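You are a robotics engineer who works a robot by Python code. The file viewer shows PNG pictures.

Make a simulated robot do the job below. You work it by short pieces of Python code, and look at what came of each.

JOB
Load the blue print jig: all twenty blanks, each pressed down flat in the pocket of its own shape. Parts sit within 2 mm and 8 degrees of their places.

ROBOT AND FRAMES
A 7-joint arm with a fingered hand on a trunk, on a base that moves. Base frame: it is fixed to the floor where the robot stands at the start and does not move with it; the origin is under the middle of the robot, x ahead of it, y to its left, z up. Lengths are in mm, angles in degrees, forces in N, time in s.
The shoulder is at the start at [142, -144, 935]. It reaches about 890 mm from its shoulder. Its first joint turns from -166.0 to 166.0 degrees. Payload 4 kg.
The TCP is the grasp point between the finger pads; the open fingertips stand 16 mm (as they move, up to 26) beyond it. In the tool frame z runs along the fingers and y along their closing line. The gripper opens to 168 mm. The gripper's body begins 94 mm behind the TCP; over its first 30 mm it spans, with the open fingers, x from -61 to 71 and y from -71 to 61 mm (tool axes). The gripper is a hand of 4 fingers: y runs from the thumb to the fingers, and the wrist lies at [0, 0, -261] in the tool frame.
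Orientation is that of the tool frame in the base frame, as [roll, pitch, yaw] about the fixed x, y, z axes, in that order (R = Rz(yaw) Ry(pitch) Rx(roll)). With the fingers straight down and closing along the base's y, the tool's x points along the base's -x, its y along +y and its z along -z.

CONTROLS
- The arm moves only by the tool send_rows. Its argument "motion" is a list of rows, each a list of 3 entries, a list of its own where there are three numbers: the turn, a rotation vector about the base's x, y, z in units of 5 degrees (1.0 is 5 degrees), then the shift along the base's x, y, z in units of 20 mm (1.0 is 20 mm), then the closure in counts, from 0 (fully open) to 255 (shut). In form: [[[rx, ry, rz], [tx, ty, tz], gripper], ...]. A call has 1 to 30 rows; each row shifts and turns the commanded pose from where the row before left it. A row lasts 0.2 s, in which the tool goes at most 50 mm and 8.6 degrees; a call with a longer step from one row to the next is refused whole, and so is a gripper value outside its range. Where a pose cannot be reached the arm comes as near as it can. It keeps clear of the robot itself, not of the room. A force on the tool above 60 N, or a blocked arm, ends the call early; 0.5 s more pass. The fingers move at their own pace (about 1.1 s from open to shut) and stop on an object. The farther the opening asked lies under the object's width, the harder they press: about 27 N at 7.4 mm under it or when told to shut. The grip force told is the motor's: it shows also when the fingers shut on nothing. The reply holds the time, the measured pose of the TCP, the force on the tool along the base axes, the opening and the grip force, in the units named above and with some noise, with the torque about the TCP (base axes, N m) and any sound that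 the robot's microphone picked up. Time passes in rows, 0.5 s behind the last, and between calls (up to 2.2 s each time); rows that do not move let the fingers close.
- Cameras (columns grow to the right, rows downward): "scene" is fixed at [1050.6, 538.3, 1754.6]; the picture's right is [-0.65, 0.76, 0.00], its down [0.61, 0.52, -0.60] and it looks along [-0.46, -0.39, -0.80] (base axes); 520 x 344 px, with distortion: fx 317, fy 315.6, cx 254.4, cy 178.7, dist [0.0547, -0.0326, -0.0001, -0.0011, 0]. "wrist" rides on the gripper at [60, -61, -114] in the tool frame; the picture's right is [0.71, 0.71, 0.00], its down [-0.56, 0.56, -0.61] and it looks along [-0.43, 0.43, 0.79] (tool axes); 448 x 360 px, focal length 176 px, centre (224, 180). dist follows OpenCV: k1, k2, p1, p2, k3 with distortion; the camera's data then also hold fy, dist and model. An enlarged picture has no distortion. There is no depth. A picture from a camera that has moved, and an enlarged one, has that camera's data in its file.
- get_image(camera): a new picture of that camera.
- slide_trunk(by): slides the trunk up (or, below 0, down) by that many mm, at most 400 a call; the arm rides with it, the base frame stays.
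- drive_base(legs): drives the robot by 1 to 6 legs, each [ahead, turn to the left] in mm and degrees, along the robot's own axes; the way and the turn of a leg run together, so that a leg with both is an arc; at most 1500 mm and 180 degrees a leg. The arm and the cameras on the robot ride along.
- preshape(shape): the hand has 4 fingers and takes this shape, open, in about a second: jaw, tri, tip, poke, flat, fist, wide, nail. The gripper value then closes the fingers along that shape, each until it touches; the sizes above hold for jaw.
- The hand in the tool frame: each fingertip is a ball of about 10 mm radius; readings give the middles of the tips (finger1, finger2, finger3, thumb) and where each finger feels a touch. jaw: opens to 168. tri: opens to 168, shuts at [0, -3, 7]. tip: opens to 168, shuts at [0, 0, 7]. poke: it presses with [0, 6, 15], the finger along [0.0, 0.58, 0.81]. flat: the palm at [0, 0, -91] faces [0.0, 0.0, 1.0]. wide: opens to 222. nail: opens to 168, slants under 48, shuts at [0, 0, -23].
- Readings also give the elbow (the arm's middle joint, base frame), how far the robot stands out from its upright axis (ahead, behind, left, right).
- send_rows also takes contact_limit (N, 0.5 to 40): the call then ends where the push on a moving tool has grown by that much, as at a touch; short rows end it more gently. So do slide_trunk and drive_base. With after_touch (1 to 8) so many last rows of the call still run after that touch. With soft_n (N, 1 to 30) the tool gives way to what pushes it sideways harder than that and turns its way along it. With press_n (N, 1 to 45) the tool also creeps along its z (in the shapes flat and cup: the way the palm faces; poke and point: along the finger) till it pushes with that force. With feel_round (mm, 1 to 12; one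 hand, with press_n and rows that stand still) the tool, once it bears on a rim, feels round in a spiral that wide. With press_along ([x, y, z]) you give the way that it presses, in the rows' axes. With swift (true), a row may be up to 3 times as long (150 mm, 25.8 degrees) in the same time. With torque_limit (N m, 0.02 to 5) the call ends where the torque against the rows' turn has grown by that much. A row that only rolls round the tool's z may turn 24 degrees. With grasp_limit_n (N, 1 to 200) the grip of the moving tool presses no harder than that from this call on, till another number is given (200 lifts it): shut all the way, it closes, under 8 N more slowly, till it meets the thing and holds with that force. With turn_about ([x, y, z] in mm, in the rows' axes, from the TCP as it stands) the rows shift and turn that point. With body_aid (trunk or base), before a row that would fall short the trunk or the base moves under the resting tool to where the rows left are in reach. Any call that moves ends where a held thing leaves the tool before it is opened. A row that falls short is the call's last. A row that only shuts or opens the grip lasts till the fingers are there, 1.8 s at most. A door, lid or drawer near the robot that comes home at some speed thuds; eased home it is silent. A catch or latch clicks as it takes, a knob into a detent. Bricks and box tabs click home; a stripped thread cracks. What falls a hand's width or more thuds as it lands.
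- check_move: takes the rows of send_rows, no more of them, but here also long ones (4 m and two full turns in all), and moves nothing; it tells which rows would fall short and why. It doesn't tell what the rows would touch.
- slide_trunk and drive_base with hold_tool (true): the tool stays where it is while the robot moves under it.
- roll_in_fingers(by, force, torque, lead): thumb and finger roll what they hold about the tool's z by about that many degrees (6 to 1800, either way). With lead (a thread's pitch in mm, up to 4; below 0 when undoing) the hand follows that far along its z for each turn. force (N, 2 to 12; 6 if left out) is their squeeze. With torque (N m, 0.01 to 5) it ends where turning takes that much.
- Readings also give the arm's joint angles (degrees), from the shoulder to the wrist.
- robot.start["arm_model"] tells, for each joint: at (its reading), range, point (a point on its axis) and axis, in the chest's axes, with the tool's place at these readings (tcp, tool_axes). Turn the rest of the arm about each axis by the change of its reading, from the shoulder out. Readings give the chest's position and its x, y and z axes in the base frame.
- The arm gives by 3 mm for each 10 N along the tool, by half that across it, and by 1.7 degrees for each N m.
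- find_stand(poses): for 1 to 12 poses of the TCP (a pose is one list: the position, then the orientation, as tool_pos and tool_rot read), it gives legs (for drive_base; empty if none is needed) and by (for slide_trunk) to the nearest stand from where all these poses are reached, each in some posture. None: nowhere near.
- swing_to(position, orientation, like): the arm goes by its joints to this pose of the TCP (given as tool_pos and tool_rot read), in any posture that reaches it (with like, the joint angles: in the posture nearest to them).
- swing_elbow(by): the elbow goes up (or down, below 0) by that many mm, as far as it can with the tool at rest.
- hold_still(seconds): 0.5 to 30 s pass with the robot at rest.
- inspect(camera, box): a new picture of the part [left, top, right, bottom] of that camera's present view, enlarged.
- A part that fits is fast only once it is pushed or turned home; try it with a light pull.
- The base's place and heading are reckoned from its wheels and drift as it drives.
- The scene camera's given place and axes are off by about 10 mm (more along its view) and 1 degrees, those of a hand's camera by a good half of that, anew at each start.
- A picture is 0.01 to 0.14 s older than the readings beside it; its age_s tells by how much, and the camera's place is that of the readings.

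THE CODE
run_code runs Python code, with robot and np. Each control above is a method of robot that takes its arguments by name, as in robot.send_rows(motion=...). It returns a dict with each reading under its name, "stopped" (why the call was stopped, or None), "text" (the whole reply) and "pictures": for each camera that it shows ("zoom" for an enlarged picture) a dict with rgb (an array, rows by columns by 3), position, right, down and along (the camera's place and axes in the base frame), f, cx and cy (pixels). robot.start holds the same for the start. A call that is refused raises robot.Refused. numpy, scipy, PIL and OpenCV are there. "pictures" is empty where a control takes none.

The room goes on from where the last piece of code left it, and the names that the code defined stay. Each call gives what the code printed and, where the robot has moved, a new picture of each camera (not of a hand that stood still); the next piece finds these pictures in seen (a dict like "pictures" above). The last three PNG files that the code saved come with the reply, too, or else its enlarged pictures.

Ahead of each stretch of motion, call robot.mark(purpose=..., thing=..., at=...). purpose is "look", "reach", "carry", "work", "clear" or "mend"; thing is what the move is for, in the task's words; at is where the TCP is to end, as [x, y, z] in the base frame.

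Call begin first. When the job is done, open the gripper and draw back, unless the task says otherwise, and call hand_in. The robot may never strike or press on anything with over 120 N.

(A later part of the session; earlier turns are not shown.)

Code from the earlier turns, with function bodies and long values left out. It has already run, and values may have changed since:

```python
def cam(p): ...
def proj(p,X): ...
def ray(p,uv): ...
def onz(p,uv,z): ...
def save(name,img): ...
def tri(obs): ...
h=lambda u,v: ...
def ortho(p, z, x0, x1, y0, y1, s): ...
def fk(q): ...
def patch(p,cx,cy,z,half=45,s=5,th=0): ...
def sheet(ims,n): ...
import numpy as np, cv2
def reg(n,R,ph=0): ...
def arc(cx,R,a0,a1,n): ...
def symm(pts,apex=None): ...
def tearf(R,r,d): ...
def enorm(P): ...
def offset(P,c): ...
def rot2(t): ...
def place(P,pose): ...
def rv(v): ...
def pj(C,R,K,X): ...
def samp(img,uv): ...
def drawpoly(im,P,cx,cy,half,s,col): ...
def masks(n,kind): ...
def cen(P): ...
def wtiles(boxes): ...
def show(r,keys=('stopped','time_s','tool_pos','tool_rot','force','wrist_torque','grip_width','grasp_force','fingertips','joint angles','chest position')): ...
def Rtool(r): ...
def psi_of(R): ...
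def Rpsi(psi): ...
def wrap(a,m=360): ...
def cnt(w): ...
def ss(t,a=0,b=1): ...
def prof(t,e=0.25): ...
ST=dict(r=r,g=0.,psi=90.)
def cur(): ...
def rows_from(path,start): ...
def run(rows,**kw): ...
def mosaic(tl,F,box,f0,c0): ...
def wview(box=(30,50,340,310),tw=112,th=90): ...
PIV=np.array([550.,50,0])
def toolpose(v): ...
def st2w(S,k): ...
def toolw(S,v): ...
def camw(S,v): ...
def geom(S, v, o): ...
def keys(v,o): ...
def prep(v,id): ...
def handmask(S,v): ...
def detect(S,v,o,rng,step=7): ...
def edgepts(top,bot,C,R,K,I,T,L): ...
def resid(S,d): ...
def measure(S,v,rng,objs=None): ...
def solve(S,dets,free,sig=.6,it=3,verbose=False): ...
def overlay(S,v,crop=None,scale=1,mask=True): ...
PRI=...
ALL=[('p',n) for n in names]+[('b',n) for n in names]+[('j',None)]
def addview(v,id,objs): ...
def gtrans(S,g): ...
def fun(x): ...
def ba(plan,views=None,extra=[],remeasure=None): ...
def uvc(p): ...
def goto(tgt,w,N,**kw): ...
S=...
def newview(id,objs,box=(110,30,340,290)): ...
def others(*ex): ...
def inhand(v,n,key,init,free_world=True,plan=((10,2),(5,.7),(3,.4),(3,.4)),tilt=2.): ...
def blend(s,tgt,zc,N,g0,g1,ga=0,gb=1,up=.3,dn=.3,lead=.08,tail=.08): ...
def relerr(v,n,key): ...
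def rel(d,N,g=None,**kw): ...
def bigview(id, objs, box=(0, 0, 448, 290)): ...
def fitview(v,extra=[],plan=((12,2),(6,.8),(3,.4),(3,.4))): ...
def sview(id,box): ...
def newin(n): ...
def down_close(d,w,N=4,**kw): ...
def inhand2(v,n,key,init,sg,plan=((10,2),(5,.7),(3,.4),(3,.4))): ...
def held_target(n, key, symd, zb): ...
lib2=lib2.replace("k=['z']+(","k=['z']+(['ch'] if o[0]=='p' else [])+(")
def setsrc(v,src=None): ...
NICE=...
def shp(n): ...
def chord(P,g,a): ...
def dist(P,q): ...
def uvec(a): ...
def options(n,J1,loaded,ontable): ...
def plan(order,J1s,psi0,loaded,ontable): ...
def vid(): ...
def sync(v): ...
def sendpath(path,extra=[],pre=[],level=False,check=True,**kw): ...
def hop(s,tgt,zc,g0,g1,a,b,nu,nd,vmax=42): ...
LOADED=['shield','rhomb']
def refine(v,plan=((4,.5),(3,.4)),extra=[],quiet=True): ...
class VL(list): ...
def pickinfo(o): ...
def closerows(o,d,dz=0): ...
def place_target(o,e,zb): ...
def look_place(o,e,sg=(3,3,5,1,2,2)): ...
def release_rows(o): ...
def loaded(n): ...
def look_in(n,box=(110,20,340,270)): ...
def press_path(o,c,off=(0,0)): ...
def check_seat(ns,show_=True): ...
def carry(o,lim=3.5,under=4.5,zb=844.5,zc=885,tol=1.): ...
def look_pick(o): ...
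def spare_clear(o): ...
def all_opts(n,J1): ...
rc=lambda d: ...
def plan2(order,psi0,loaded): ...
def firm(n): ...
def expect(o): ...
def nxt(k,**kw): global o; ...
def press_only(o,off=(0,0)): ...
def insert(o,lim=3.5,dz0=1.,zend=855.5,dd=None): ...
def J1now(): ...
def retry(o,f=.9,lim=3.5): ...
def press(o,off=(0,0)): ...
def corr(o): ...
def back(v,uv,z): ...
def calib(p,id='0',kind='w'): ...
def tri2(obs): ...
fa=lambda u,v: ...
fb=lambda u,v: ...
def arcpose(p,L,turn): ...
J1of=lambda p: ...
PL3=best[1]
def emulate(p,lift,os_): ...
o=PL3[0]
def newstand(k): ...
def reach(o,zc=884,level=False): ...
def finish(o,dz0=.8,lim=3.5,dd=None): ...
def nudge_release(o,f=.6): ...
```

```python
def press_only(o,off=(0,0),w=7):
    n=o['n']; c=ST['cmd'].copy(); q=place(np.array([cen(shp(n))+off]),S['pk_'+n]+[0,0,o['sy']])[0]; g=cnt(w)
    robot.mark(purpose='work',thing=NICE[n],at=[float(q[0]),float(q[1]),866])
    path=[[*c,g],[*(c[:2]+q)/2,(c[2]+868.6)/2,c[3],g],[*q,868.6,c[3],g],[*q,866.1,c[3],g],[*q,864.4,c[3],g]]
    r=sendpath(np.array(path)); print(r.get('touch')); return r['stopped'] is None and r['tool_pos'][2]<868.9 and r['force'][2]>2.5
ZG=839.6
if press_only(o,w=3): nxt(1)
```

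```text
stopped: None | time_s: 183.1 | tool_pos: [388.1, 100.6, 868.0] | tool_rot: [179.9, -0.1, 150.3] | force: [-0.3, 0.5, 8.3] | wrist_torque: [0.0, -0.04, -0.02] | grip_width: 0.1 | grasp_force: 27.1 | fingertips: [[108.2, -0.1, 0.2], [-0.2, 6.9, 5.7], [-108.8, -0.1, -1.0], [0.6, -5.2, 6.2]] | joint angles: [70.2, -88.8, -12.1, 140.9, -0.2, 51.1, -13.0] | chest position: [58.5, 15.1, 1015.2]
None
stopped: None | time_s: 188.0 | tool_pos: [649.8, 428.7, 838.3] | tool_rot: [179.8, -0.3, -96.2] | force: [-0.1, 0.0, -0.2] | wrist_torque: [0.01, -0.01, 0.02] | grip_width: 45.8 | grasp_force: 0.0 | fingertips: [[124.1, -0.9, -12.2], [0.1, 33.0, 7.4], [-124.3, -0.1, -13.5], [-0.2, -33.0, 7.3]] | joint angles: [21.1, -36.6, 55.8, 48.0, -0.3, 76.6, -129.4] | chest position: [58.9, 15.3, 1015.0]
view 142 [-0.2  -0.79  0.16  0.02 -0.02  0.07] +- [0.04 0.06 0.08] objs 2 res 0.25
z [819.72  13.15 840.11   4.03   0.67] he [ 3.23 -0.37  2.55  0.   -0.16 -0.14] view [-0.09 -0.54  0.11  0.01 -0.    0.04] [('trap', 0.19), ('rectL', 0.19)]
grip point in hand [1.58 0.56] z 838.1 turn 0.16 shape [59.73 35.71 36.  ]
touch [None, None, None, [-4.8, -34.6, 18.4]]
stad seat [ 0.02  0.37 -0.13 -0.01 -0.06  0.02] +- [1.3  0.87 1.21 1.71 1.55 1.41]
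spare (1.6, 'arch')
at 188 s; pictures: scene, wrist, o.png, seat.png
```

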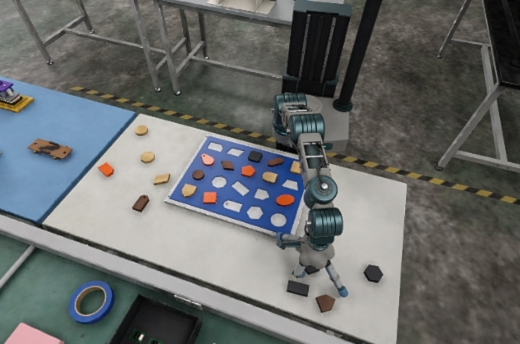

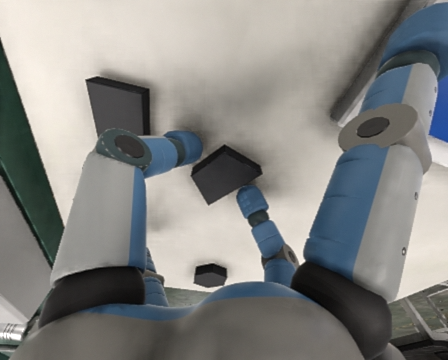

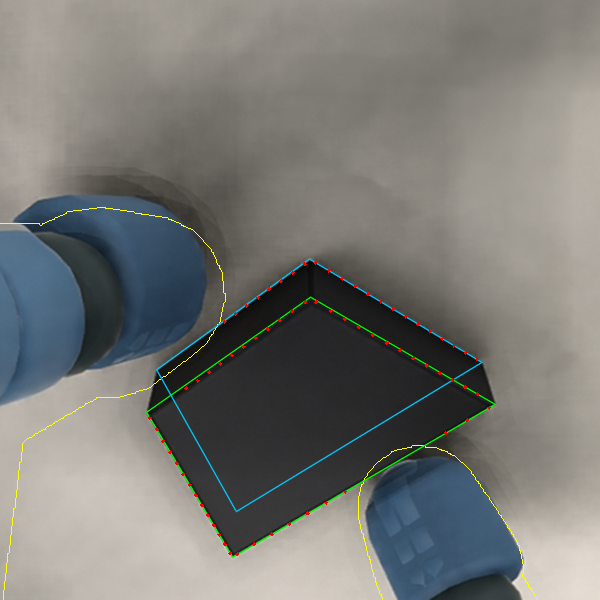

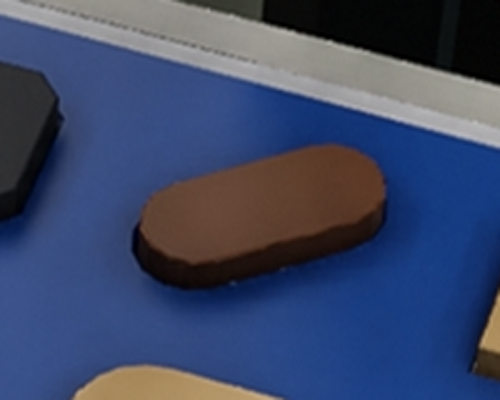

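```python
ZG=839.3
carry(o,3.5,6,zb=845,tol=1.0)
```

```text
grip point in hand [1.58 0.56] z 838.1 turn 0.16 shape [59.73 35.71 36.  ]
stopped: None | time_s: 194.5 | tool_pos: [435.4, 208.1, 866.0] | tool_rot: [179.9, 0.0, 117.1] | force: [0.4, 1.3, -1.5] | wrist_torque: [0.0, 0.01, -0.02] | grip_width: 36.2 | grasp_force: 3.2 | fingertips: [[109.5, -0.1, -1.6], [-0.5, 25.6, 6.1], [-109.8, -0.6, -2.0], [0.1, -26.1, 6.2]] | joint angles: [51.2, -76.0, 0.3, 127.9, 0.1, 51.6, 26.1] | chest position: [58.7, 14.0, 1013.9]
expected [  0.    -0.3  173.16  -6.43   0.     0.  ]
h144 [ -0.14  -0.37 173.72  -6.5   -0.9   -0.9 ] +- [0.12 0.15 0.27 0.23 0.72 0.37] n 57 res 0.12 | view [-1.25 -0.27  0.54] +- [0.03 0.03 0.04] 16 0.35
off pocket [0.95 1.85] 0.96 underside 845.39 846.61 touch [None, [1.8, 18.0, 5.8], None, [-0.1, -18.3, 5.5]]
z [819.74  13.13 840.13   4.05   0.66] he [ 3.2  -0.42  2.55  0.   -0.16 -0.14] view [-0.91 -0.2   0.42 -0.07  0.02 -0.02] [('chamf', 0.38), ('para', 0.53), ('trap', 0.08), ('rectL', 0.2), ('house', 0.34), ('tag', 0.1), ('hexa', 0.2), ('circL', 0.17), ('rectL', 0.67), (None, 0.13), ('tear', 0.37), ('arch', 0.46), ('csq', 0.59), ('rectS', 0.15), ('oval', 0.33), ('stad', 0.29), ('trap', 0.11)]
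refined [ -0.09  -0.41 173.75  -6.54  -0.82  -0.87] off [1.04 1.87] 0.98 845.46 846.62
at 195 s; pictures: scene, wrist, o.png
```

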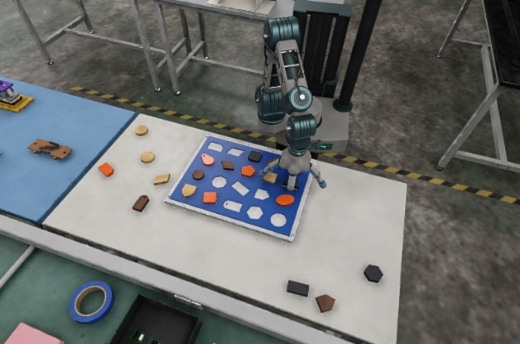

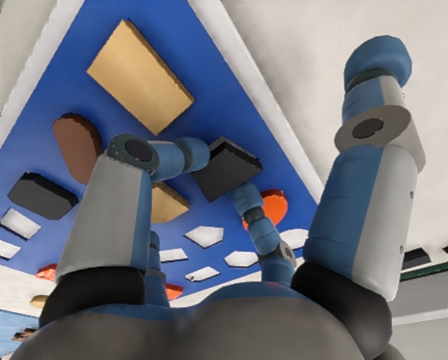

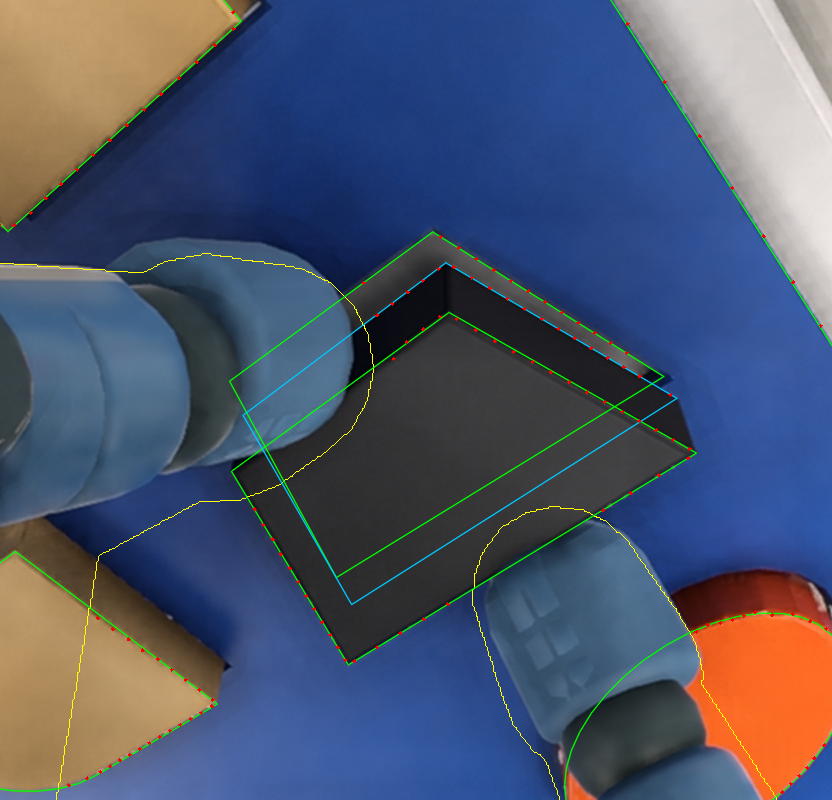

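```python
def corr(o):
    p,_=relerr(o['vh'],o['n'],o['key']); d=S['pk_'+o['n']][:2]-p[:2]; u=p[:2]-J1now(); u/=np.linalg.norm(u); a=d@u; t=d-a*u
    a=np.sign(a)*max(abs(a)-.4,0)
    return t*.9+a*u
ok=finish(o,dd=corr(o))
```

```text
correction [-0.74 -1.58] -0.98
stopped: stopped in row 8: the force on the tool changed by as much as was asked; the commanded pose now lies on the row's line, as far along as the tool got | time_s: 196.8 | tool_pos: [433.1, 206.1, 858.1] | tool_rot: [179.8, -0.1, 116.2] | force: [0.5, -0.6, 0.0] | wrist_torque: [0.02, -0.01, 0.01] | grip_width: 36.1 | grasp_force: 4.1 | fingertips: [[109.5, -0.1, -1.6], [-0.5, 25.6, 6.1], [-109.8, -0.6, -2.0], [0.1, -26.1, 6.2]] | joint angles: [51.3, -76.1, 0.8, 129.2, 0.1, 49.9, 27.0] | chest position: [58.5, 13.9, 1013.8]
[None, [1.0, 19.7, 8.8], None, [-1.2, -19.0, 6.8]]
h145 [ -1.38  -1.41 173.53  -5.    -0.93  -1.19] +- [0.13 0.14 0.27 0.21 0.66 0.4 ] n 45 res 0.17 | view [0.04 0.08 0.49] +- [0.02 0.03 0.03] 14 0.36
TCP z 858.11 moved [-1.21 -2.23] off pocket [-1.63  0.26] -0.22 underside 839.13 840.6
NOT IN, look first
at 197 s; pictures: scene, wrist, o.png
```

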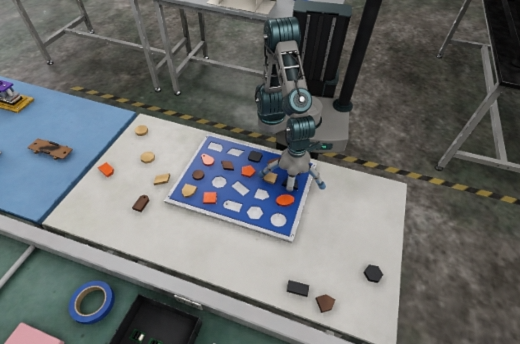

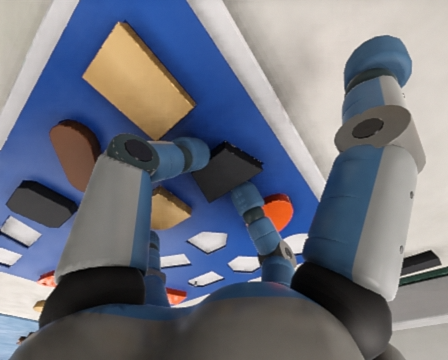

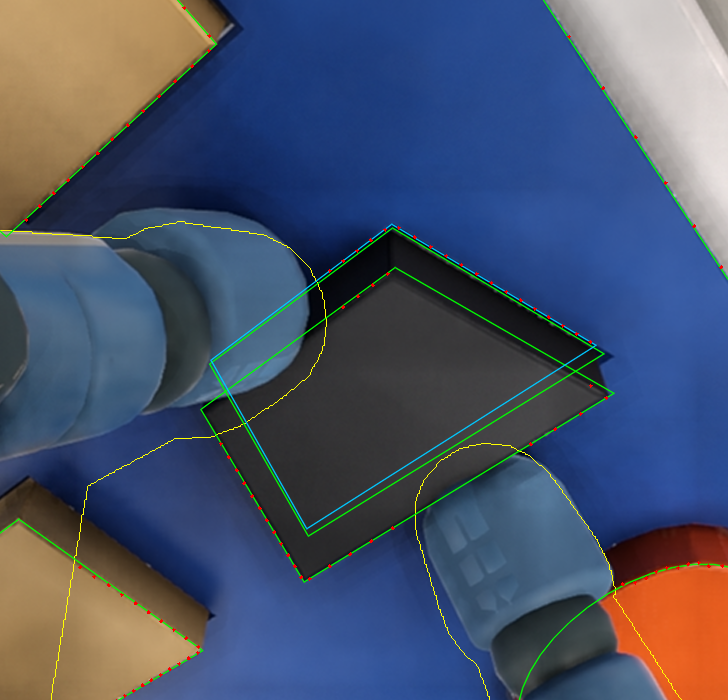

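```python
lib2=lib2.replace("([(1,4)] if kind!='i' else [])","([(1,4)] if kind!='i' and not (kind=='h' and v.get('low')) else [])"); exec(lib2)
def low_fit(o):
    u=o['vi']; n=o['n']; u['low']=True; k2='h'+u['id']; inhand2(u,n,k2,S[o['key']],[2,2,3,.3,1.5,2],plan=((6,1),(4,.5),(3,.4),(3,.4))); sync(u); pk=S['pk_'+n]
    p,zb=relerr(u,n,k2); print('TCP z',ST['cmd'][2].round(2),'off pocket',p[:2]-pk[:2],wrap(p[2]-pk[2]-o['sy']).round(2),'underside',zb.min().round(2),zb.max().round(2))
    save('o.png',overlay(S,u,(620,320,1140,820),1.4)); o['pi']=p; o['zi']=zb
low_fit(o)
```

```text
h145 [ -0.06  -0.67 174.01  -6.45  -0.13  -0.68] +- [0.19 0.22 0.32 0.26 0.78 0.42] n 38 res 0.13 | view [0.04 0.08 0.49] +- [0.02 0.03 0.03] 14 0.36
TCP z 858.11 off pocket [-0.26 -0.38] 0.26 underside 838.23 838.87
at 197 s; pictures: o.png
```

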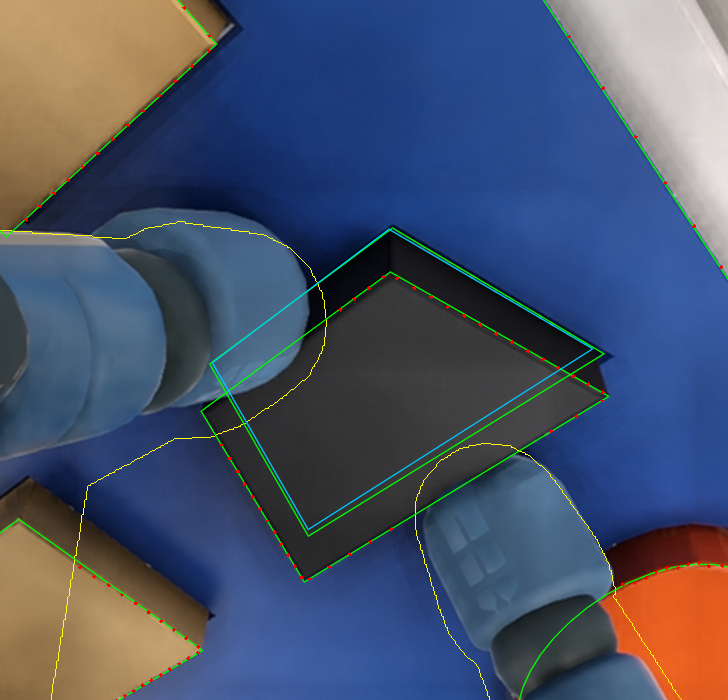

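```python
def insert(o,lim=3.5,dz0=1.,zend=855.5,dd=None):
    n=o['n']; v=o['vh']; key=o['key']; sync(v); c=ST['cmd'].copy()
    p,zb=relerr(v,n,key); pk=S['pk_'+n]; d=np.array(dd,float); dth=0 if n[:4]=='circ' else wrap(pk[2]+o['sy']-p[2]); g=ST['g']
    print('correction',d,round(dth,2))
    robot.mark(purpose='carry',thing=NICE[n],at=[float(pk[0]),float(pk[1]),858.5])
    path=[[*(c[:2]+d*f),c[2]-dz0*k,c[3]+dth*f,g] for k,f in ((1,.75),(2,1))]
    z0=path[-1][2]; k=int(np.ceil((z0-zend)/1.6))
    path+=[[*path[-1][:2],z,path[-1][3],g] for z in np.linspace(z0,zend,k+1)[1:]]
    r=sendpath(np.array(path),contact_limit=lim); print(r.get('touch'))
    o['vi']=newview(vid(),ALL,(0,20,448,280)); low_fit(o); print('moved',ST['cmd'][:2]-c[:2])
r=press(o)
if r['stopped'] is None and r['tool_pos'][2]<868.9:
    o_prev=o; o=PL3[2]
    robot.mark(purpose='reach',thing=NICE[o['n']],at=[float(o['gp'][0]),float(o['gp'][1]),ZG])
    sendpath(hop(ST['cmd'],[660,400,890,o['p1']],890,ST['g'],cnt(o['w']+12),1,0,3,1))
    check_seat(['trap']); firm('trap')
```

```text
stopped: None | time_s: 200.2 | tool_pos: [434.3, 208.3, 867.4] | tool_rot: [179.8, -0.1, 116.2] | force: [0.1, -0.7, 9.0] | wrist_torque: [-0.01, 0.03, 0.0] | grip_width: 7.6 | grasp_force: 0.1 | fingertips: [[125.8, 0.3, -13.3], [-0.4, 12.8, 7.5], [-124.8, 0.4, -13.1], [-0.2, -13.1, 6.8]] | joint angles: [50.9, -75.5, -0.1, 128.1, 0.1, 51.8, 26.9] | chest position: [58.1, 14.6, 1013.5]
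[None, [-0.6, 14.0, 18.0], None, [1.0, -13.8, 17.8]]
stopped: None | time_s: 203.0 | tool_pos: [663.6, 391.4, 888.9] | tool_rot: [-179.9, -0.3, 115.2] | force: [0.4, 0.4, -1.3] | wrist_torque: [-0.03, -0.01, -0.02] | grip_width: 43.2 | grasp_force: 0.0 | fingertips: [[125.8, 0.3, -13.3], [0.4, 30.5, 7.1], [-124.8, 0.4, -13.1], [-0.2, -31.4, 6.1]] | joint angles: [18.4, -28.9, 46.6, 54.3, -1.0, 79.1, 14.8] | chest position: [57.7, 15.8, 1013.6]
trap seat [ 0.13 -0.3   0.1   0.05 -0.02 -0.14] +- [1.26 0.76 1.09 1.77 2.02 1.67]
at 203 s; pictures: scene, wrist, seat.png
```

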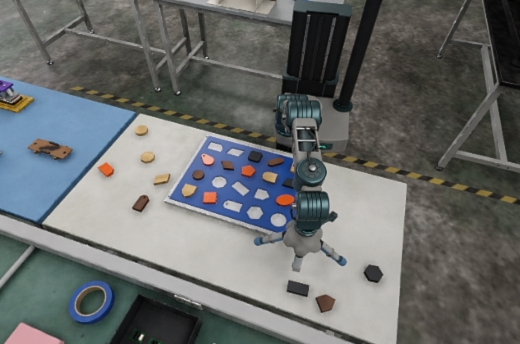

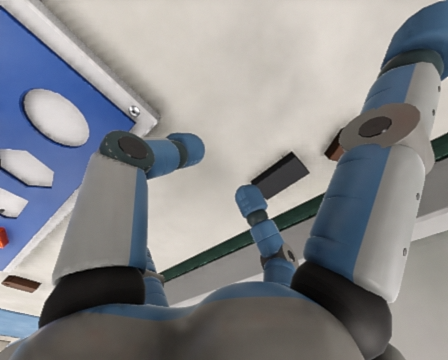

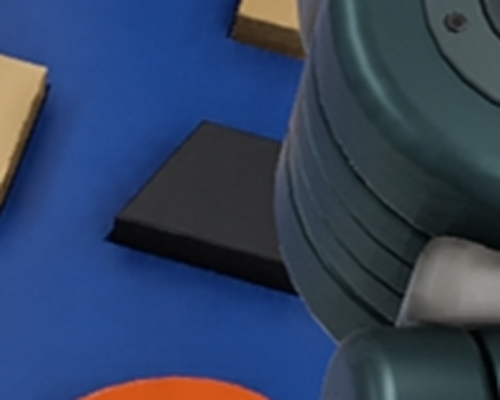

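```python
r=robot.slide_trunk(by=85,hold_tool=True); ST['r']=r; show(r); print(r['trunk travel left (down, up)'])
if r['stopped'] is None and r['chest position'][2]>1090:
    r=robot.drive_base(legs=[[121,59]],hold_tool=True); ST['r']=r; print(r['text'])
```

```text
stopped: None | time_s: 204.9 | tool_pos: [663.6, 390.8, 888.2] | tool_rot: [179.9, -0.1, 115.1] | force: [-0.2, -0.1, 0.2] | wrist_torque: [0.02, -0.01, -0.03] | grip_width: 43.3 | grasp_force: 0.1 | fingertips: [[125.8, 0.3, -13.3], [0.4, 30.5, 7.1], [-124.8, 0.4, -13.1], [-0.2, -31.4, 6.1]] | joint angles: [23.0, -35.0, 53.4, 59.2, -0.3, 67.3, 15.5] | chest position: [58.5, 15.1, 1098.7]
[-583.0, 7.0]
time_s: 214.0
tool_pos: [676.1, 365.5, 889.7]
tool_rot: [179.8, -0.2, 112.7]
force: [1.0, -0.1, -0.2]
wrist_torque: [-0.05, 0.0, 0.01]
grip_width: 43.3
grasp_force: 0.1
shape: tip
fingertips: [[125.8, 0.3, -13.3], [0.4, 30.5, 7.1], [-124.8, 0.4, -13.1], [-0.2, -31.4, 6.1]]
joint angles: [79.1, -18.4, 33.9, 93.9, -0.3, 52.1, 2.0]
elbow: [447.9, 261.6, 1293.2]
trunk travel left (down, up): [-584.0, 6.0]
robot x, y, heading: [119.3, 113.1, 85.3]
stands out: [427.0, 255.0, 267.0, 607.0]
chest position: [120.1, 111.9, 1098.8]
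chest axes: [[0.0854, 0.9964, 0.0001], [-0.9964, 0.0854, 0.0001], [0.0001, -0.0001, 1.0]]
at 214 s; pictures: scene, wrist
```

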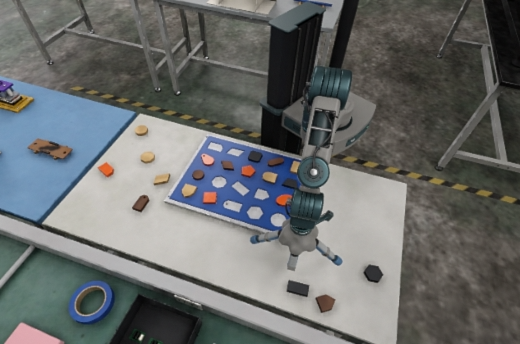

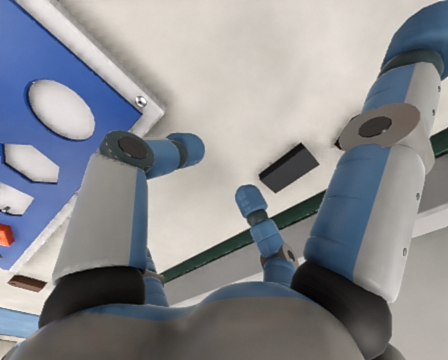

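```python
def newstand(k,guess):
    ST['stand']=k; key='st%d'%k; base=S['st%d'%(k-1)].copy(); S[key]=base.copy(); PRI[key]=(base.copy(),[15,15,3,1,.1,.1]); cur()
    v=newview(vid(),ALL,(0,0,448,290)); res=[]; bp=np.array(ST['r']['chest position'][:2])
    for dy in guess:
        S[key]=base.copy(); S[key][:2]+=(rot2(np.radians(dy))-np.eye(2))@(PIV[:2]-bp); S[key][2]+=dy; S['v_'+v['id']][:]=0
        for rg,sig in ((40,8),(25,4),(12,2),(6,.8),(3,.4)):
            measure(S,v,rg)
            if not v['det']: break
            solve(S,v['det'],[key,'v_'+v['id']],sig,2)
        rr=np.concatenate([resid(S,d) for d in v['det']]) if v['det'] else np.array([9])
        res.append(((abs(rr)<.7).sum(),S[key].copy(),S['v_'+v['id']].copy())); print(dy,res[-1][:2])
    _,S[key],S['v_'+v['id']]=max(res,key=lambda x:x[0]); measure(S,v,3)
    save('o.png',overlay(S,v,scale=.7)); sync(v); print(ST['cmd']); return v
v=newstand(2,(0,1,2,3))
```

```text
0 (np.int64(253), array([ 1.53, 16.75,  2.07, -0.22,  0.06, -0.04]))
1 (np.int64(253), array([ 1.52, 16.75,  2.06, -0.22,  0.06, -0.04]))
2 (np.int64(253), array([ 1.52, 16.75,  2.07, -0.22,  0.06, -0.04]))
3 (np.int64(253), array([ 1.52, 16.75,  2.07, -0.22,  0.06, -0.04]))
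[665.81 387.14 889.03  24.79]
at 214 s; pictures: o.png
```

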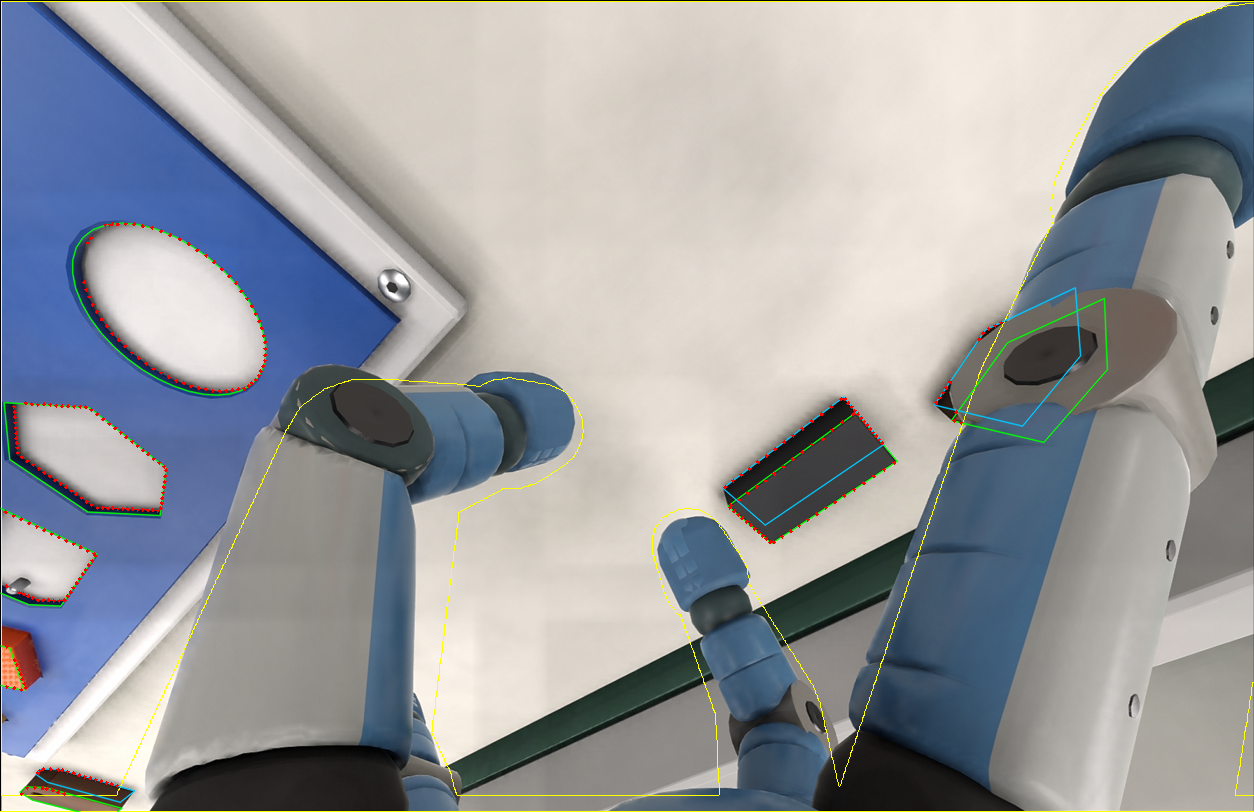

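```python
refine(v); sync(v); ZG=839.8
v=reach(o); print(spare_clear(o))
```

```text
z [819.74  13.13 840.14   4.06   0.66] he [ 3.2  -0.42  2.56  0.   -0.16 -0.14] view [ 0.01  0.03 -0.1   0.03 -0.01  0.  ] [('tag', 0.23), ('hexa', 0.2), ('circL', 0.31), ('rectL', 0.27), ('house', 0.24), ('tag', 0.12), ('square', 3.0)]
stopped: None | time_s: 215.9 | tool_pos: [736.1, 426.0, 838.8] | tool_rot: [179.9, -0.4, 113.6] | force: [0.0, 0.2, -0.3] | wrist_torque: [-0.01, 0.01, -0.03] | grip_width: 43.3 | grasp_force: 0.1 | fingertips: [[125.8, 0.3, -13.3], [0.4, 30.5, 7.1], [-124.8, 0.4, -13.1], [-0.2, -31.4, 6.1]] | joint angles: [72.0, -12.4, 55.0, 66.7, -0.7, 58.1, 2.4] | chest position: [120.2, 111.9, 1098.8]
view 148 [-0.86  0.09  0.24 -0.04 -0.01  0.04] +- [0.06 0.04 0.06] objs 2 res 0.17
z [819.73  13.13 840.14   4.05   0.66] he [ 3.2  -0.42  2.56  0.   -0.16 -0.14] view [-0.43  0.06  0.18 -0.03 -0.01  0.01] [('rectL', 0.16), ('house', 0.11)]
grip point in hand [0.37 0.26] z 839.4 turn 0.21 shape [61.94 31.85]
touch None
(15.1, 'rhomb')
at 216 s; pictures: scene, wrist, o.png
```

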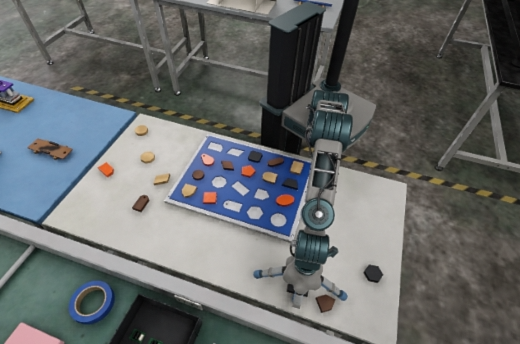

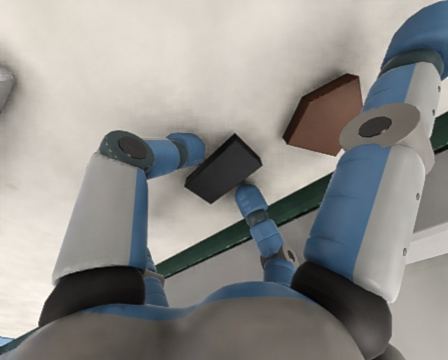

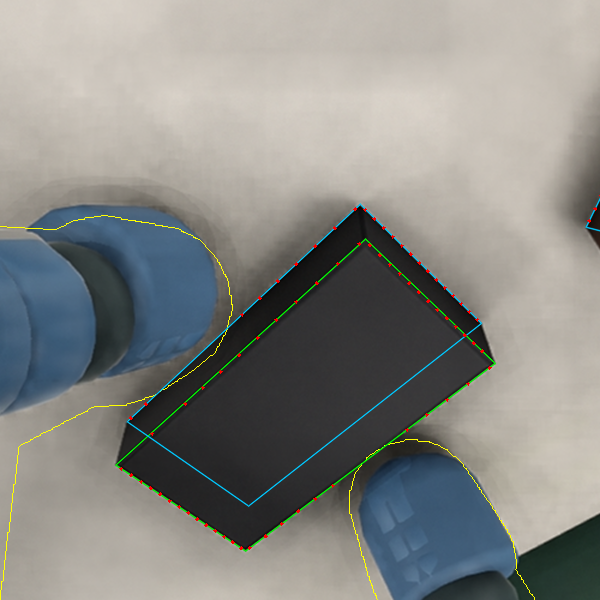

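```python
ZG=839.7
carry(o,4.5,6,zb=845,tol=1.0)
```

```text
grip point in hand [0.37 0.26] z 839.4 turn 0.21 shape [61.94 31.85]
stopped: None | time_s: 221.0 | tool_pos: [563.1, 62.9, 865.4] | tool_rot: [180.0, -0.1, 83.7] | force: [0.0, -0.2, -1.2] | wrist_torque: [0.01, -0.02, 0.02] | grip_width: 32.4 | grasp_force: 4.3 | fingertips: [[105.3, 0.4, 1.0], [-0.1, 22.4, 6.3], [-105.0, 0.1, 1.2], [-0.5, -24.0, 5.9]] | joint angles: [105.1, -9.7, 14.3, 132.0, -0.2, 33.8, -3.9] | chest position: [120.2, 111.9, 1098.9]
expected [ 0.37 -0.22  0.21 -6.54  0.    0.  ]
h149 [ 0.66 -0.83  0.29 -7.22  0.1  -0.15] +- [0.09 0.17 0.2  0.25 0.45 0.35] n 59 res 0.1 | view [ 1.44 -0.1   0.36] +- [0.02 0.02 0.04] 13 0.27
off pocket [-0.03 -1.08] 0.51 underside 845.08 845.13 touch [None, [-0.6, 16.5, 6.5], None, [0.4, -16.3, 6.2]]
z [819.76  13.11 840.16   4.03   0.66] he [ 3.23 -0.42  2.52  0.01 -0.16 -0.14] view [ 0.83 -0.07  0.02 -0.07  0.07  0.01] [('chamf', 0.3), ('para', 0.14), ('octa', 0.21), ('rectL', 0.11), ('house', 0.15), ('tag', 0.18), ('para', 0.22), ('shield', 0.17), ('arch', 0.71), ('csq', 1.99), ('square', 0.17), ('pent', 0.19), ('circS', 0.37), ('rectL', 0.1)]
refined [ 0.62 -0.86  0.28 -7.15  0.1  -0.16] off [-0.06 -1.05] 0.51 845.17 845.22
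at 221 s; pictures: scene, wrist, o.png
```

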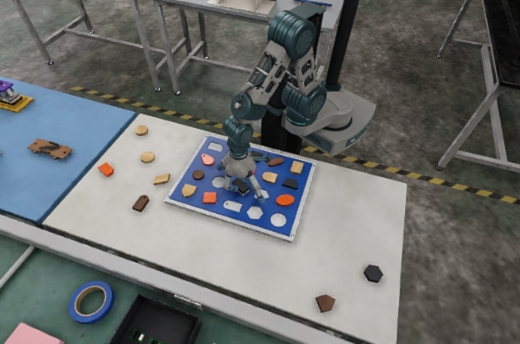

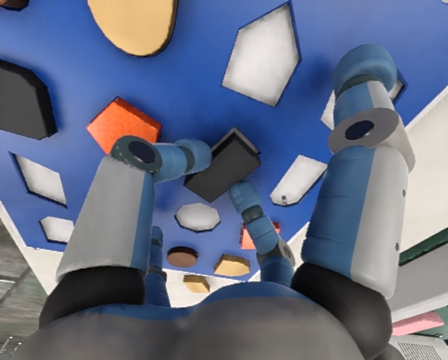

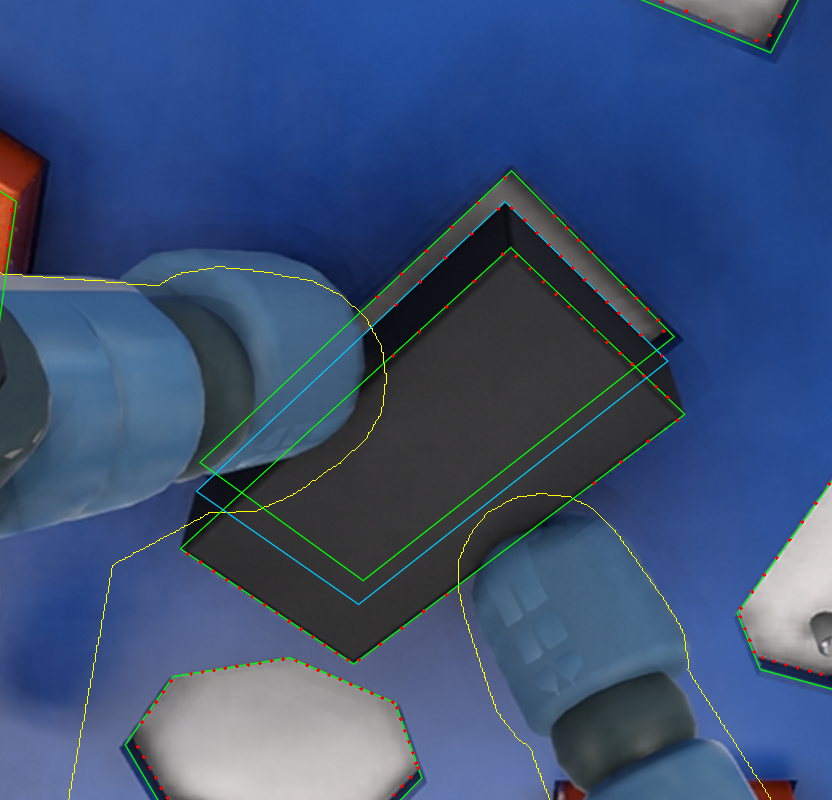

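```python
def corr(o):
    p,_=relerr(o['vh'],o['n'],o['key']); d=S['pk_'+o['n']][:2]-p[:2]; L=np.linalg.norm(d)
    return d*max(L-.4,0)/L
if finish(o,dd=corr(o)): nxt(3)
```

```text
correction [0.04 0.65] -0.51
stopped: stopped in row 8: the force on the tool changed by as much as was asked; the commanded pose now lies on the row's line, as far along as the tool got | time_s: 223.3 | tool_pos: [565.8, 64.9, 858.1] | tool_rot: [-180.0, -0.1, 83.2] | force: [-0.5, -0.9, 0.6] | wrist_torque: [-0.02, 0.02, 0.02] | grip_width: 32.3 | grasp_force: 4.8 | fingertips: [[105.3, 0.4, 1.0], [-0.1, 22.4, 6.3], [-105.0, 0.1, 1.2], [-0.5, -24.0, 5.9]] | joint angles: [104.7, -9.4, 15.8, 132.0, -0.1, 32.2, -3.3] | chest position: [120.1, 111.9, 1098.9]
[None, [0.1, 15.6, 6.7], None, [0.0, -18.8, 8.5]]
h150 [ 0.62 -0.82  0.39 -7.09 -0.06 -0.22] +- [0.18 0.2  0.26 0.27 0.47 0.35] n 42 res 0.13 | view [-0.51  0.39 -0.24] +- [0.02 0.03 0.03] 11 0.21
TCP z 857.76 off pocket [0.42 0.47] 0.1 underside 837.48 837.64
moved [0.49 1.54]
stopped: None | time_s: 227.8 | tool_pos: [562.9, 63.0, 866.6] | tool_rot: [179.9, -0.1, 83.2] | force: [-0.4, -0.6, 6.8] | wrist_torque: [0.02, 0.01, 0.03] | grip_width: 6.6 | grasp_force: 0.1 | fingertips: [[122.9, 0.1, -11.8], [0.1, 9.7, 4.8], [-123.8, 0.4, -12.1], [-0.5, -10.5, 4.7]] | joint angles: [104.7, -9.1, 14.0, 132.3, -0.1, 33.7, -3.6] | chest position: [119.8, 111.9, 1099.0]
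[None, [-1.1, 10.2, 16.1], None, [-1.9, -10.2, 15.9]]
pressed True
stopped: None | time_s: 232.4 | tool_pos: [553.4, 581.4, 839.9] | tool_rot: [179.8, -0.1, 116.8] | force: [0.1, 0.2, -0.1] | wrist_torque: [0.03, 0.0, -0.01] | grip_width: 58.3 | grasp_force: 0.1 | fingertips: [[123.7, 0.3, -11.3], [0.4, 38.7, 7.3], [-124.5, -0.2, -13.5], [0.4, -39.0, 6.9]] | joint angles: [54.0, -17.4, 41.3, 92.6, 0.0, 45.8, 21.8] | chest position: [120.1, 112.0, 1099.0]
view 151 [ 0.48 -0.19 -0.26 -0.07  0.02  0.02] +- [0.09 0.05 0.12] objs 3 res 0.09
z [819.76  13.11 840.16   4.03   0.66] he [ 3.23 -0.42  2.52  0.01 -0.16 -0.14] view [ 0.35 -0.13 -0.11 -0.05  0.01  0.02] [('house', 0.17), ('hexa', 0.07), (None, 0.27)]
grip point in hand [0.31 0.52] z 839.18 turn 0.41 shape [27.91]
touch None
rectL seat [ 0.44  0.44 -0.18 -0.24  0.13  0.04] +- [1.   0.98 0.71 1.77 1.21 1.44]
spare (34.7, 'oval')
at 232 s; pictures: scene, wrist, o.png, seat.png
```

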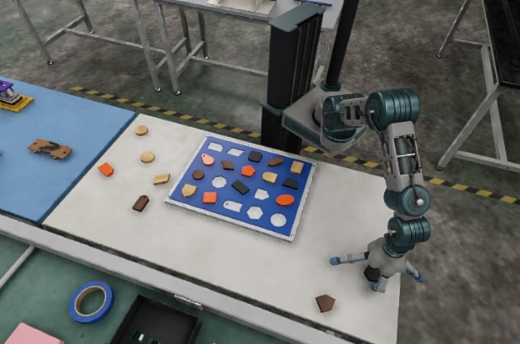

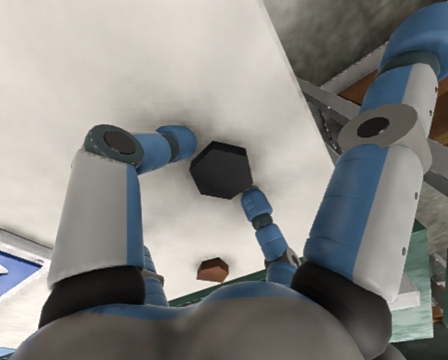

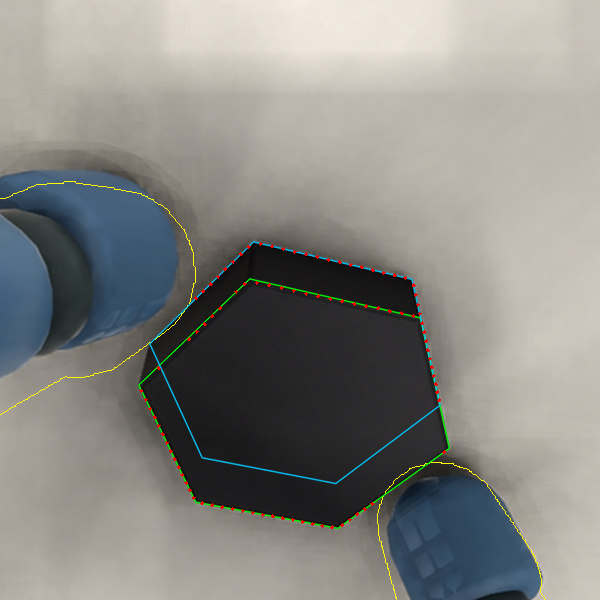

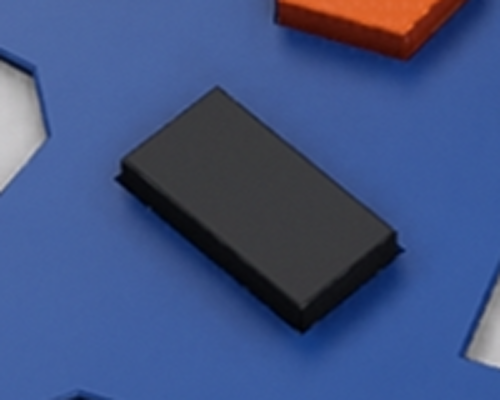

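```python
carry(o,6,6,zb=845,tol=1.0)
```

```text
grip point in hand [0.31 0.52] z 839.18 turn 0.41 shape [27.91]
stopped: None | time_s: 237.4 | tool_pos: [611.2, 169.9, 864.0] | tool_rot: [179.9, -0.1, 123.3] | force: [0.5, 0.6, -1.4] | wrist_torque: [0.01, -0.01, 0.01] | grip_width: 46.6 | grasp_force: 6.0 | fingertips: [[97.9, -1.4, 4.3], [-0.5, 31.2, 5.7], [-97.4, -0.2, 5.6], [0.2, -31.9, 6.5]] | joint angles: [96.3, -16.3, 20.3, 122.8, -0.2, 36.8, -28.0] | chest position: [120.2, 111.9, 1099.1]
expected [ 0.31 -0.15 60.41 -6.83  0.    0.  ]
h153 [-0.41 -0.87 59.62 -7.48 -1.93 -0.4 ] +- [0.13 0.12 0.28 0.27 0.42 0.41] n 75 res 0.3 | view [ 0.27 -0.82  0.38] +- [0.03 0.03 0.06] 9 0.29
off pocket [-2.82 -0.32] -0.56 underside 843.0 844.71 touch [None, [-0.6, 25.0, 8.8], None, [0.3, -25.6, 6.7]]
z [819.8   13.11 840.19   4.03   0.66] he [ 3.23 -0.43  2.49  0.01 -0.16 -0.14] view [ 0.26 -0.66  0.32  0.    0.02 -0.03] [('octa', 0.14), ('house', 0.11), ('tag', 0.25), ('circL', 0.28), ('para', 0.62), ('shield', 0.26), ('oval', 0.41), ('circS', 1.58), ('rectL', 0.04), ('hexa', 0.4)]
refined [-0.45 -0.88 59.54 -7.37 -2.03 -0.34] off [-2.84 -0.32] -0.65 843.1 844.87
at 237 s; pictures: scene, wrist, o.png
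```

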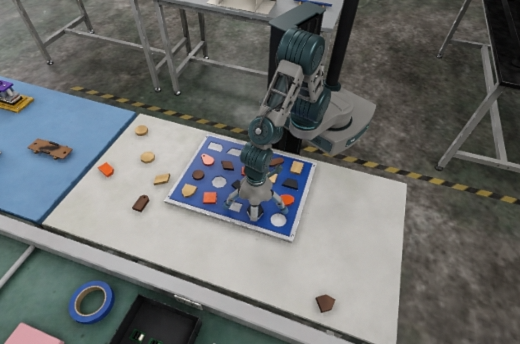

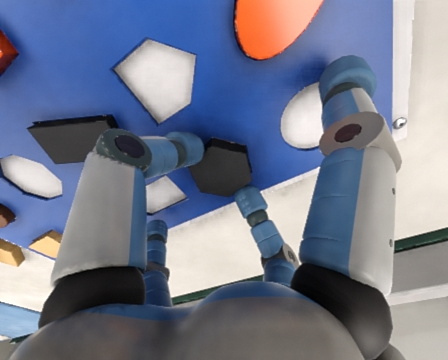

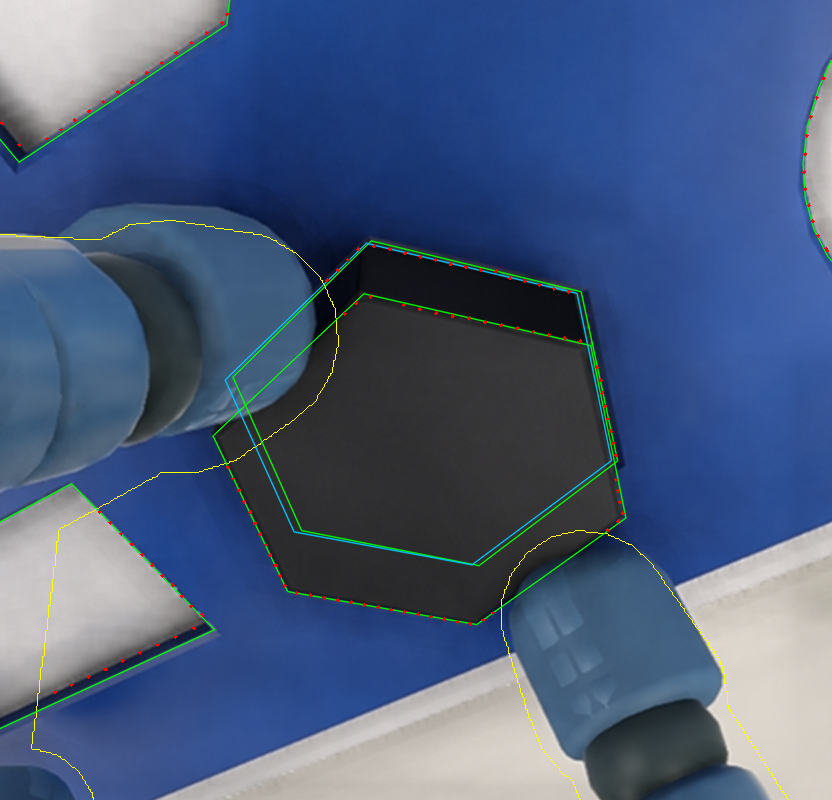

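```python
v=o['vh']; v['low']=True; inhand2(v,'hexa',o['key'],S[o['key']],[2,2,3,.5,1.5,2],plan=((6,1),(4,.5),(3,.4),(3,.4)))
PRI[o['key']]=(np.r_[S[o['key']][:3],-7.0,0,0],[2,2,3,.4,1.,2]); 
for _ in range(2): measure(S,v,3); sd=solve(S,v['det'],[o['key'],'v_'+v['id']],.4,2)
p,z=relerr(v,'hexa',o['key']); print(S[o['key']],sd[o['key']],p-S['pk_hexa'],z.min(),z.max())
save('o.png',overlay(S,v,(720,500,1060,840),3)); save('a.png',cv2.resize(np.clip(v['rgb'][500:840,720:1060]*2.2,0,255).astype(np.uint8),None,fx=3,fy=3,interpolation=cv2.INTER_CUBIC))
```

```text
h153 [-0.7  -0.98 59.33 -7.13 -2.23 -0.52] +- [0.14 0.18 0.32 0.27 0.41 0.44] n 56 res 0.28 | view [ 0.26 -0.67  0.32] +- [0.02 0.03 0.06] 9 0.17
[-0.76 -1.12 59.5  -7.01 -1.83 -0.37] [0.14 0.17 0.32 0.25 0.39 0.39] [-3.17 -0.19 -0.69] 843.5314941482471 845.1433892168544
at 237 s; pictures: o.png, a.png
```

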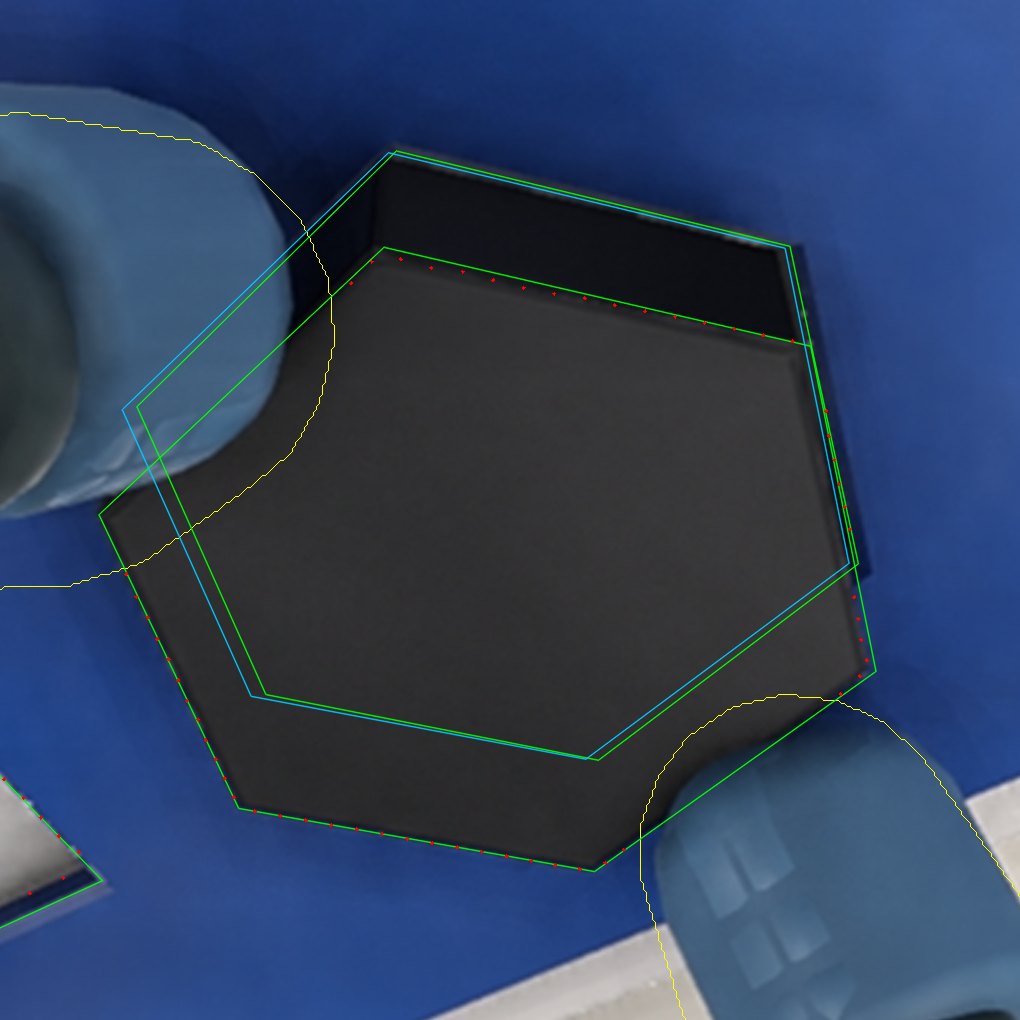

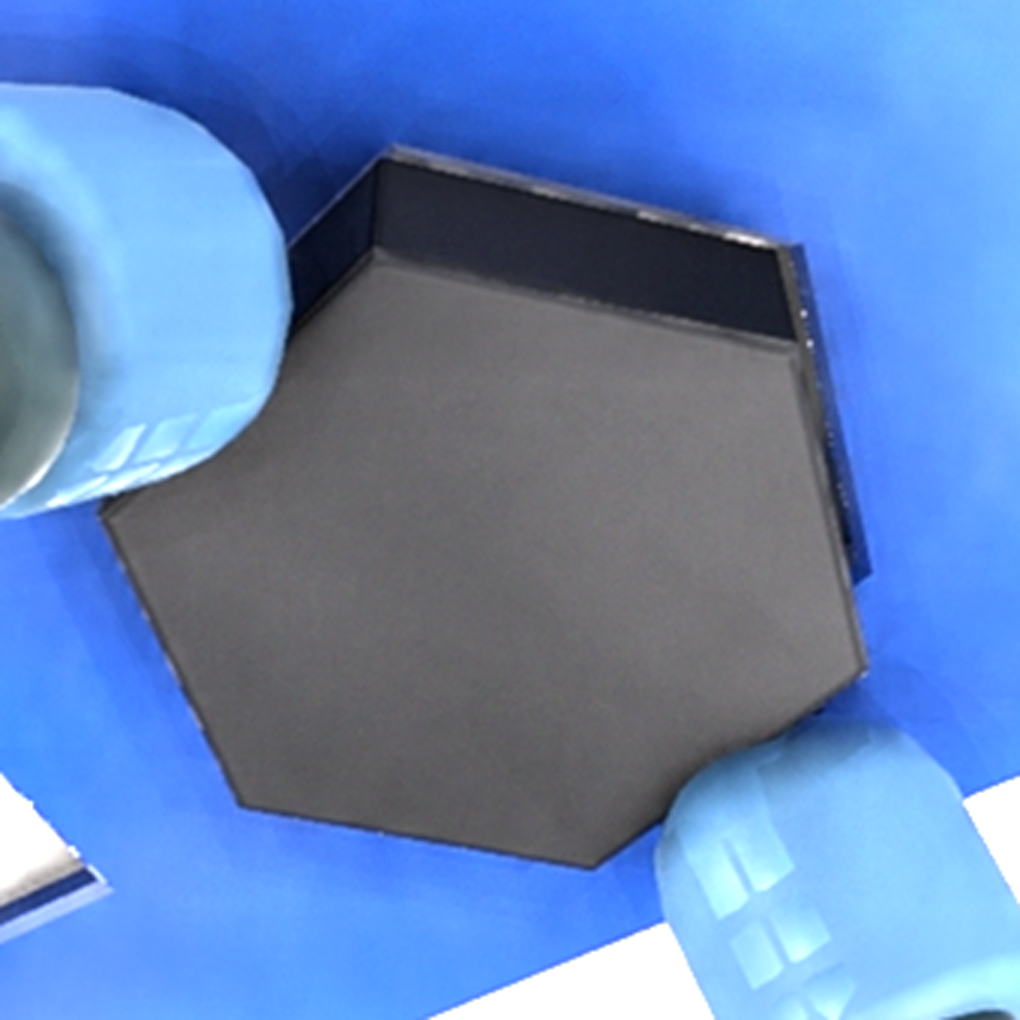

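```python
v['extra']=np.zeros(v['rgb'].shape[:2],np.uint8); cv2.fillConvexPoly(v['extra'],(np.array([[770,225],[830,225],[900,595],[835,595]])/3+[720,500]).astype(np.int32),1)
v['low']=False; inhand2(v,'hexa',o['key'],o['e']+[0,-.5,0,-.3,0,0],[2,2,3,1,1.5,2],plan=((5,1),(3,.5),(2,.4),(2,.4)))
p,z=relerr(v,'hexa',o['key']); print(p-S['pk_hexa'],z.min(),z.max())
save('o.png',overlay(S,v,(720,500,1060,840),3))
```

```text
h153 [-0.07 -0.89 60.1  -7.96 -0.92 -0.36] +- [0.18 0.11 0.33 0.3  0.58 0.38] n 60 res 0.13 | view [ 0.26 -0.67  0.32] +- [0.02 0.03 0.06] 9 0.17
[-2.41 -0.49 -0.1 ] 842.9629382220452 843.7909593691825
at 237 s; pictures: o.png
```

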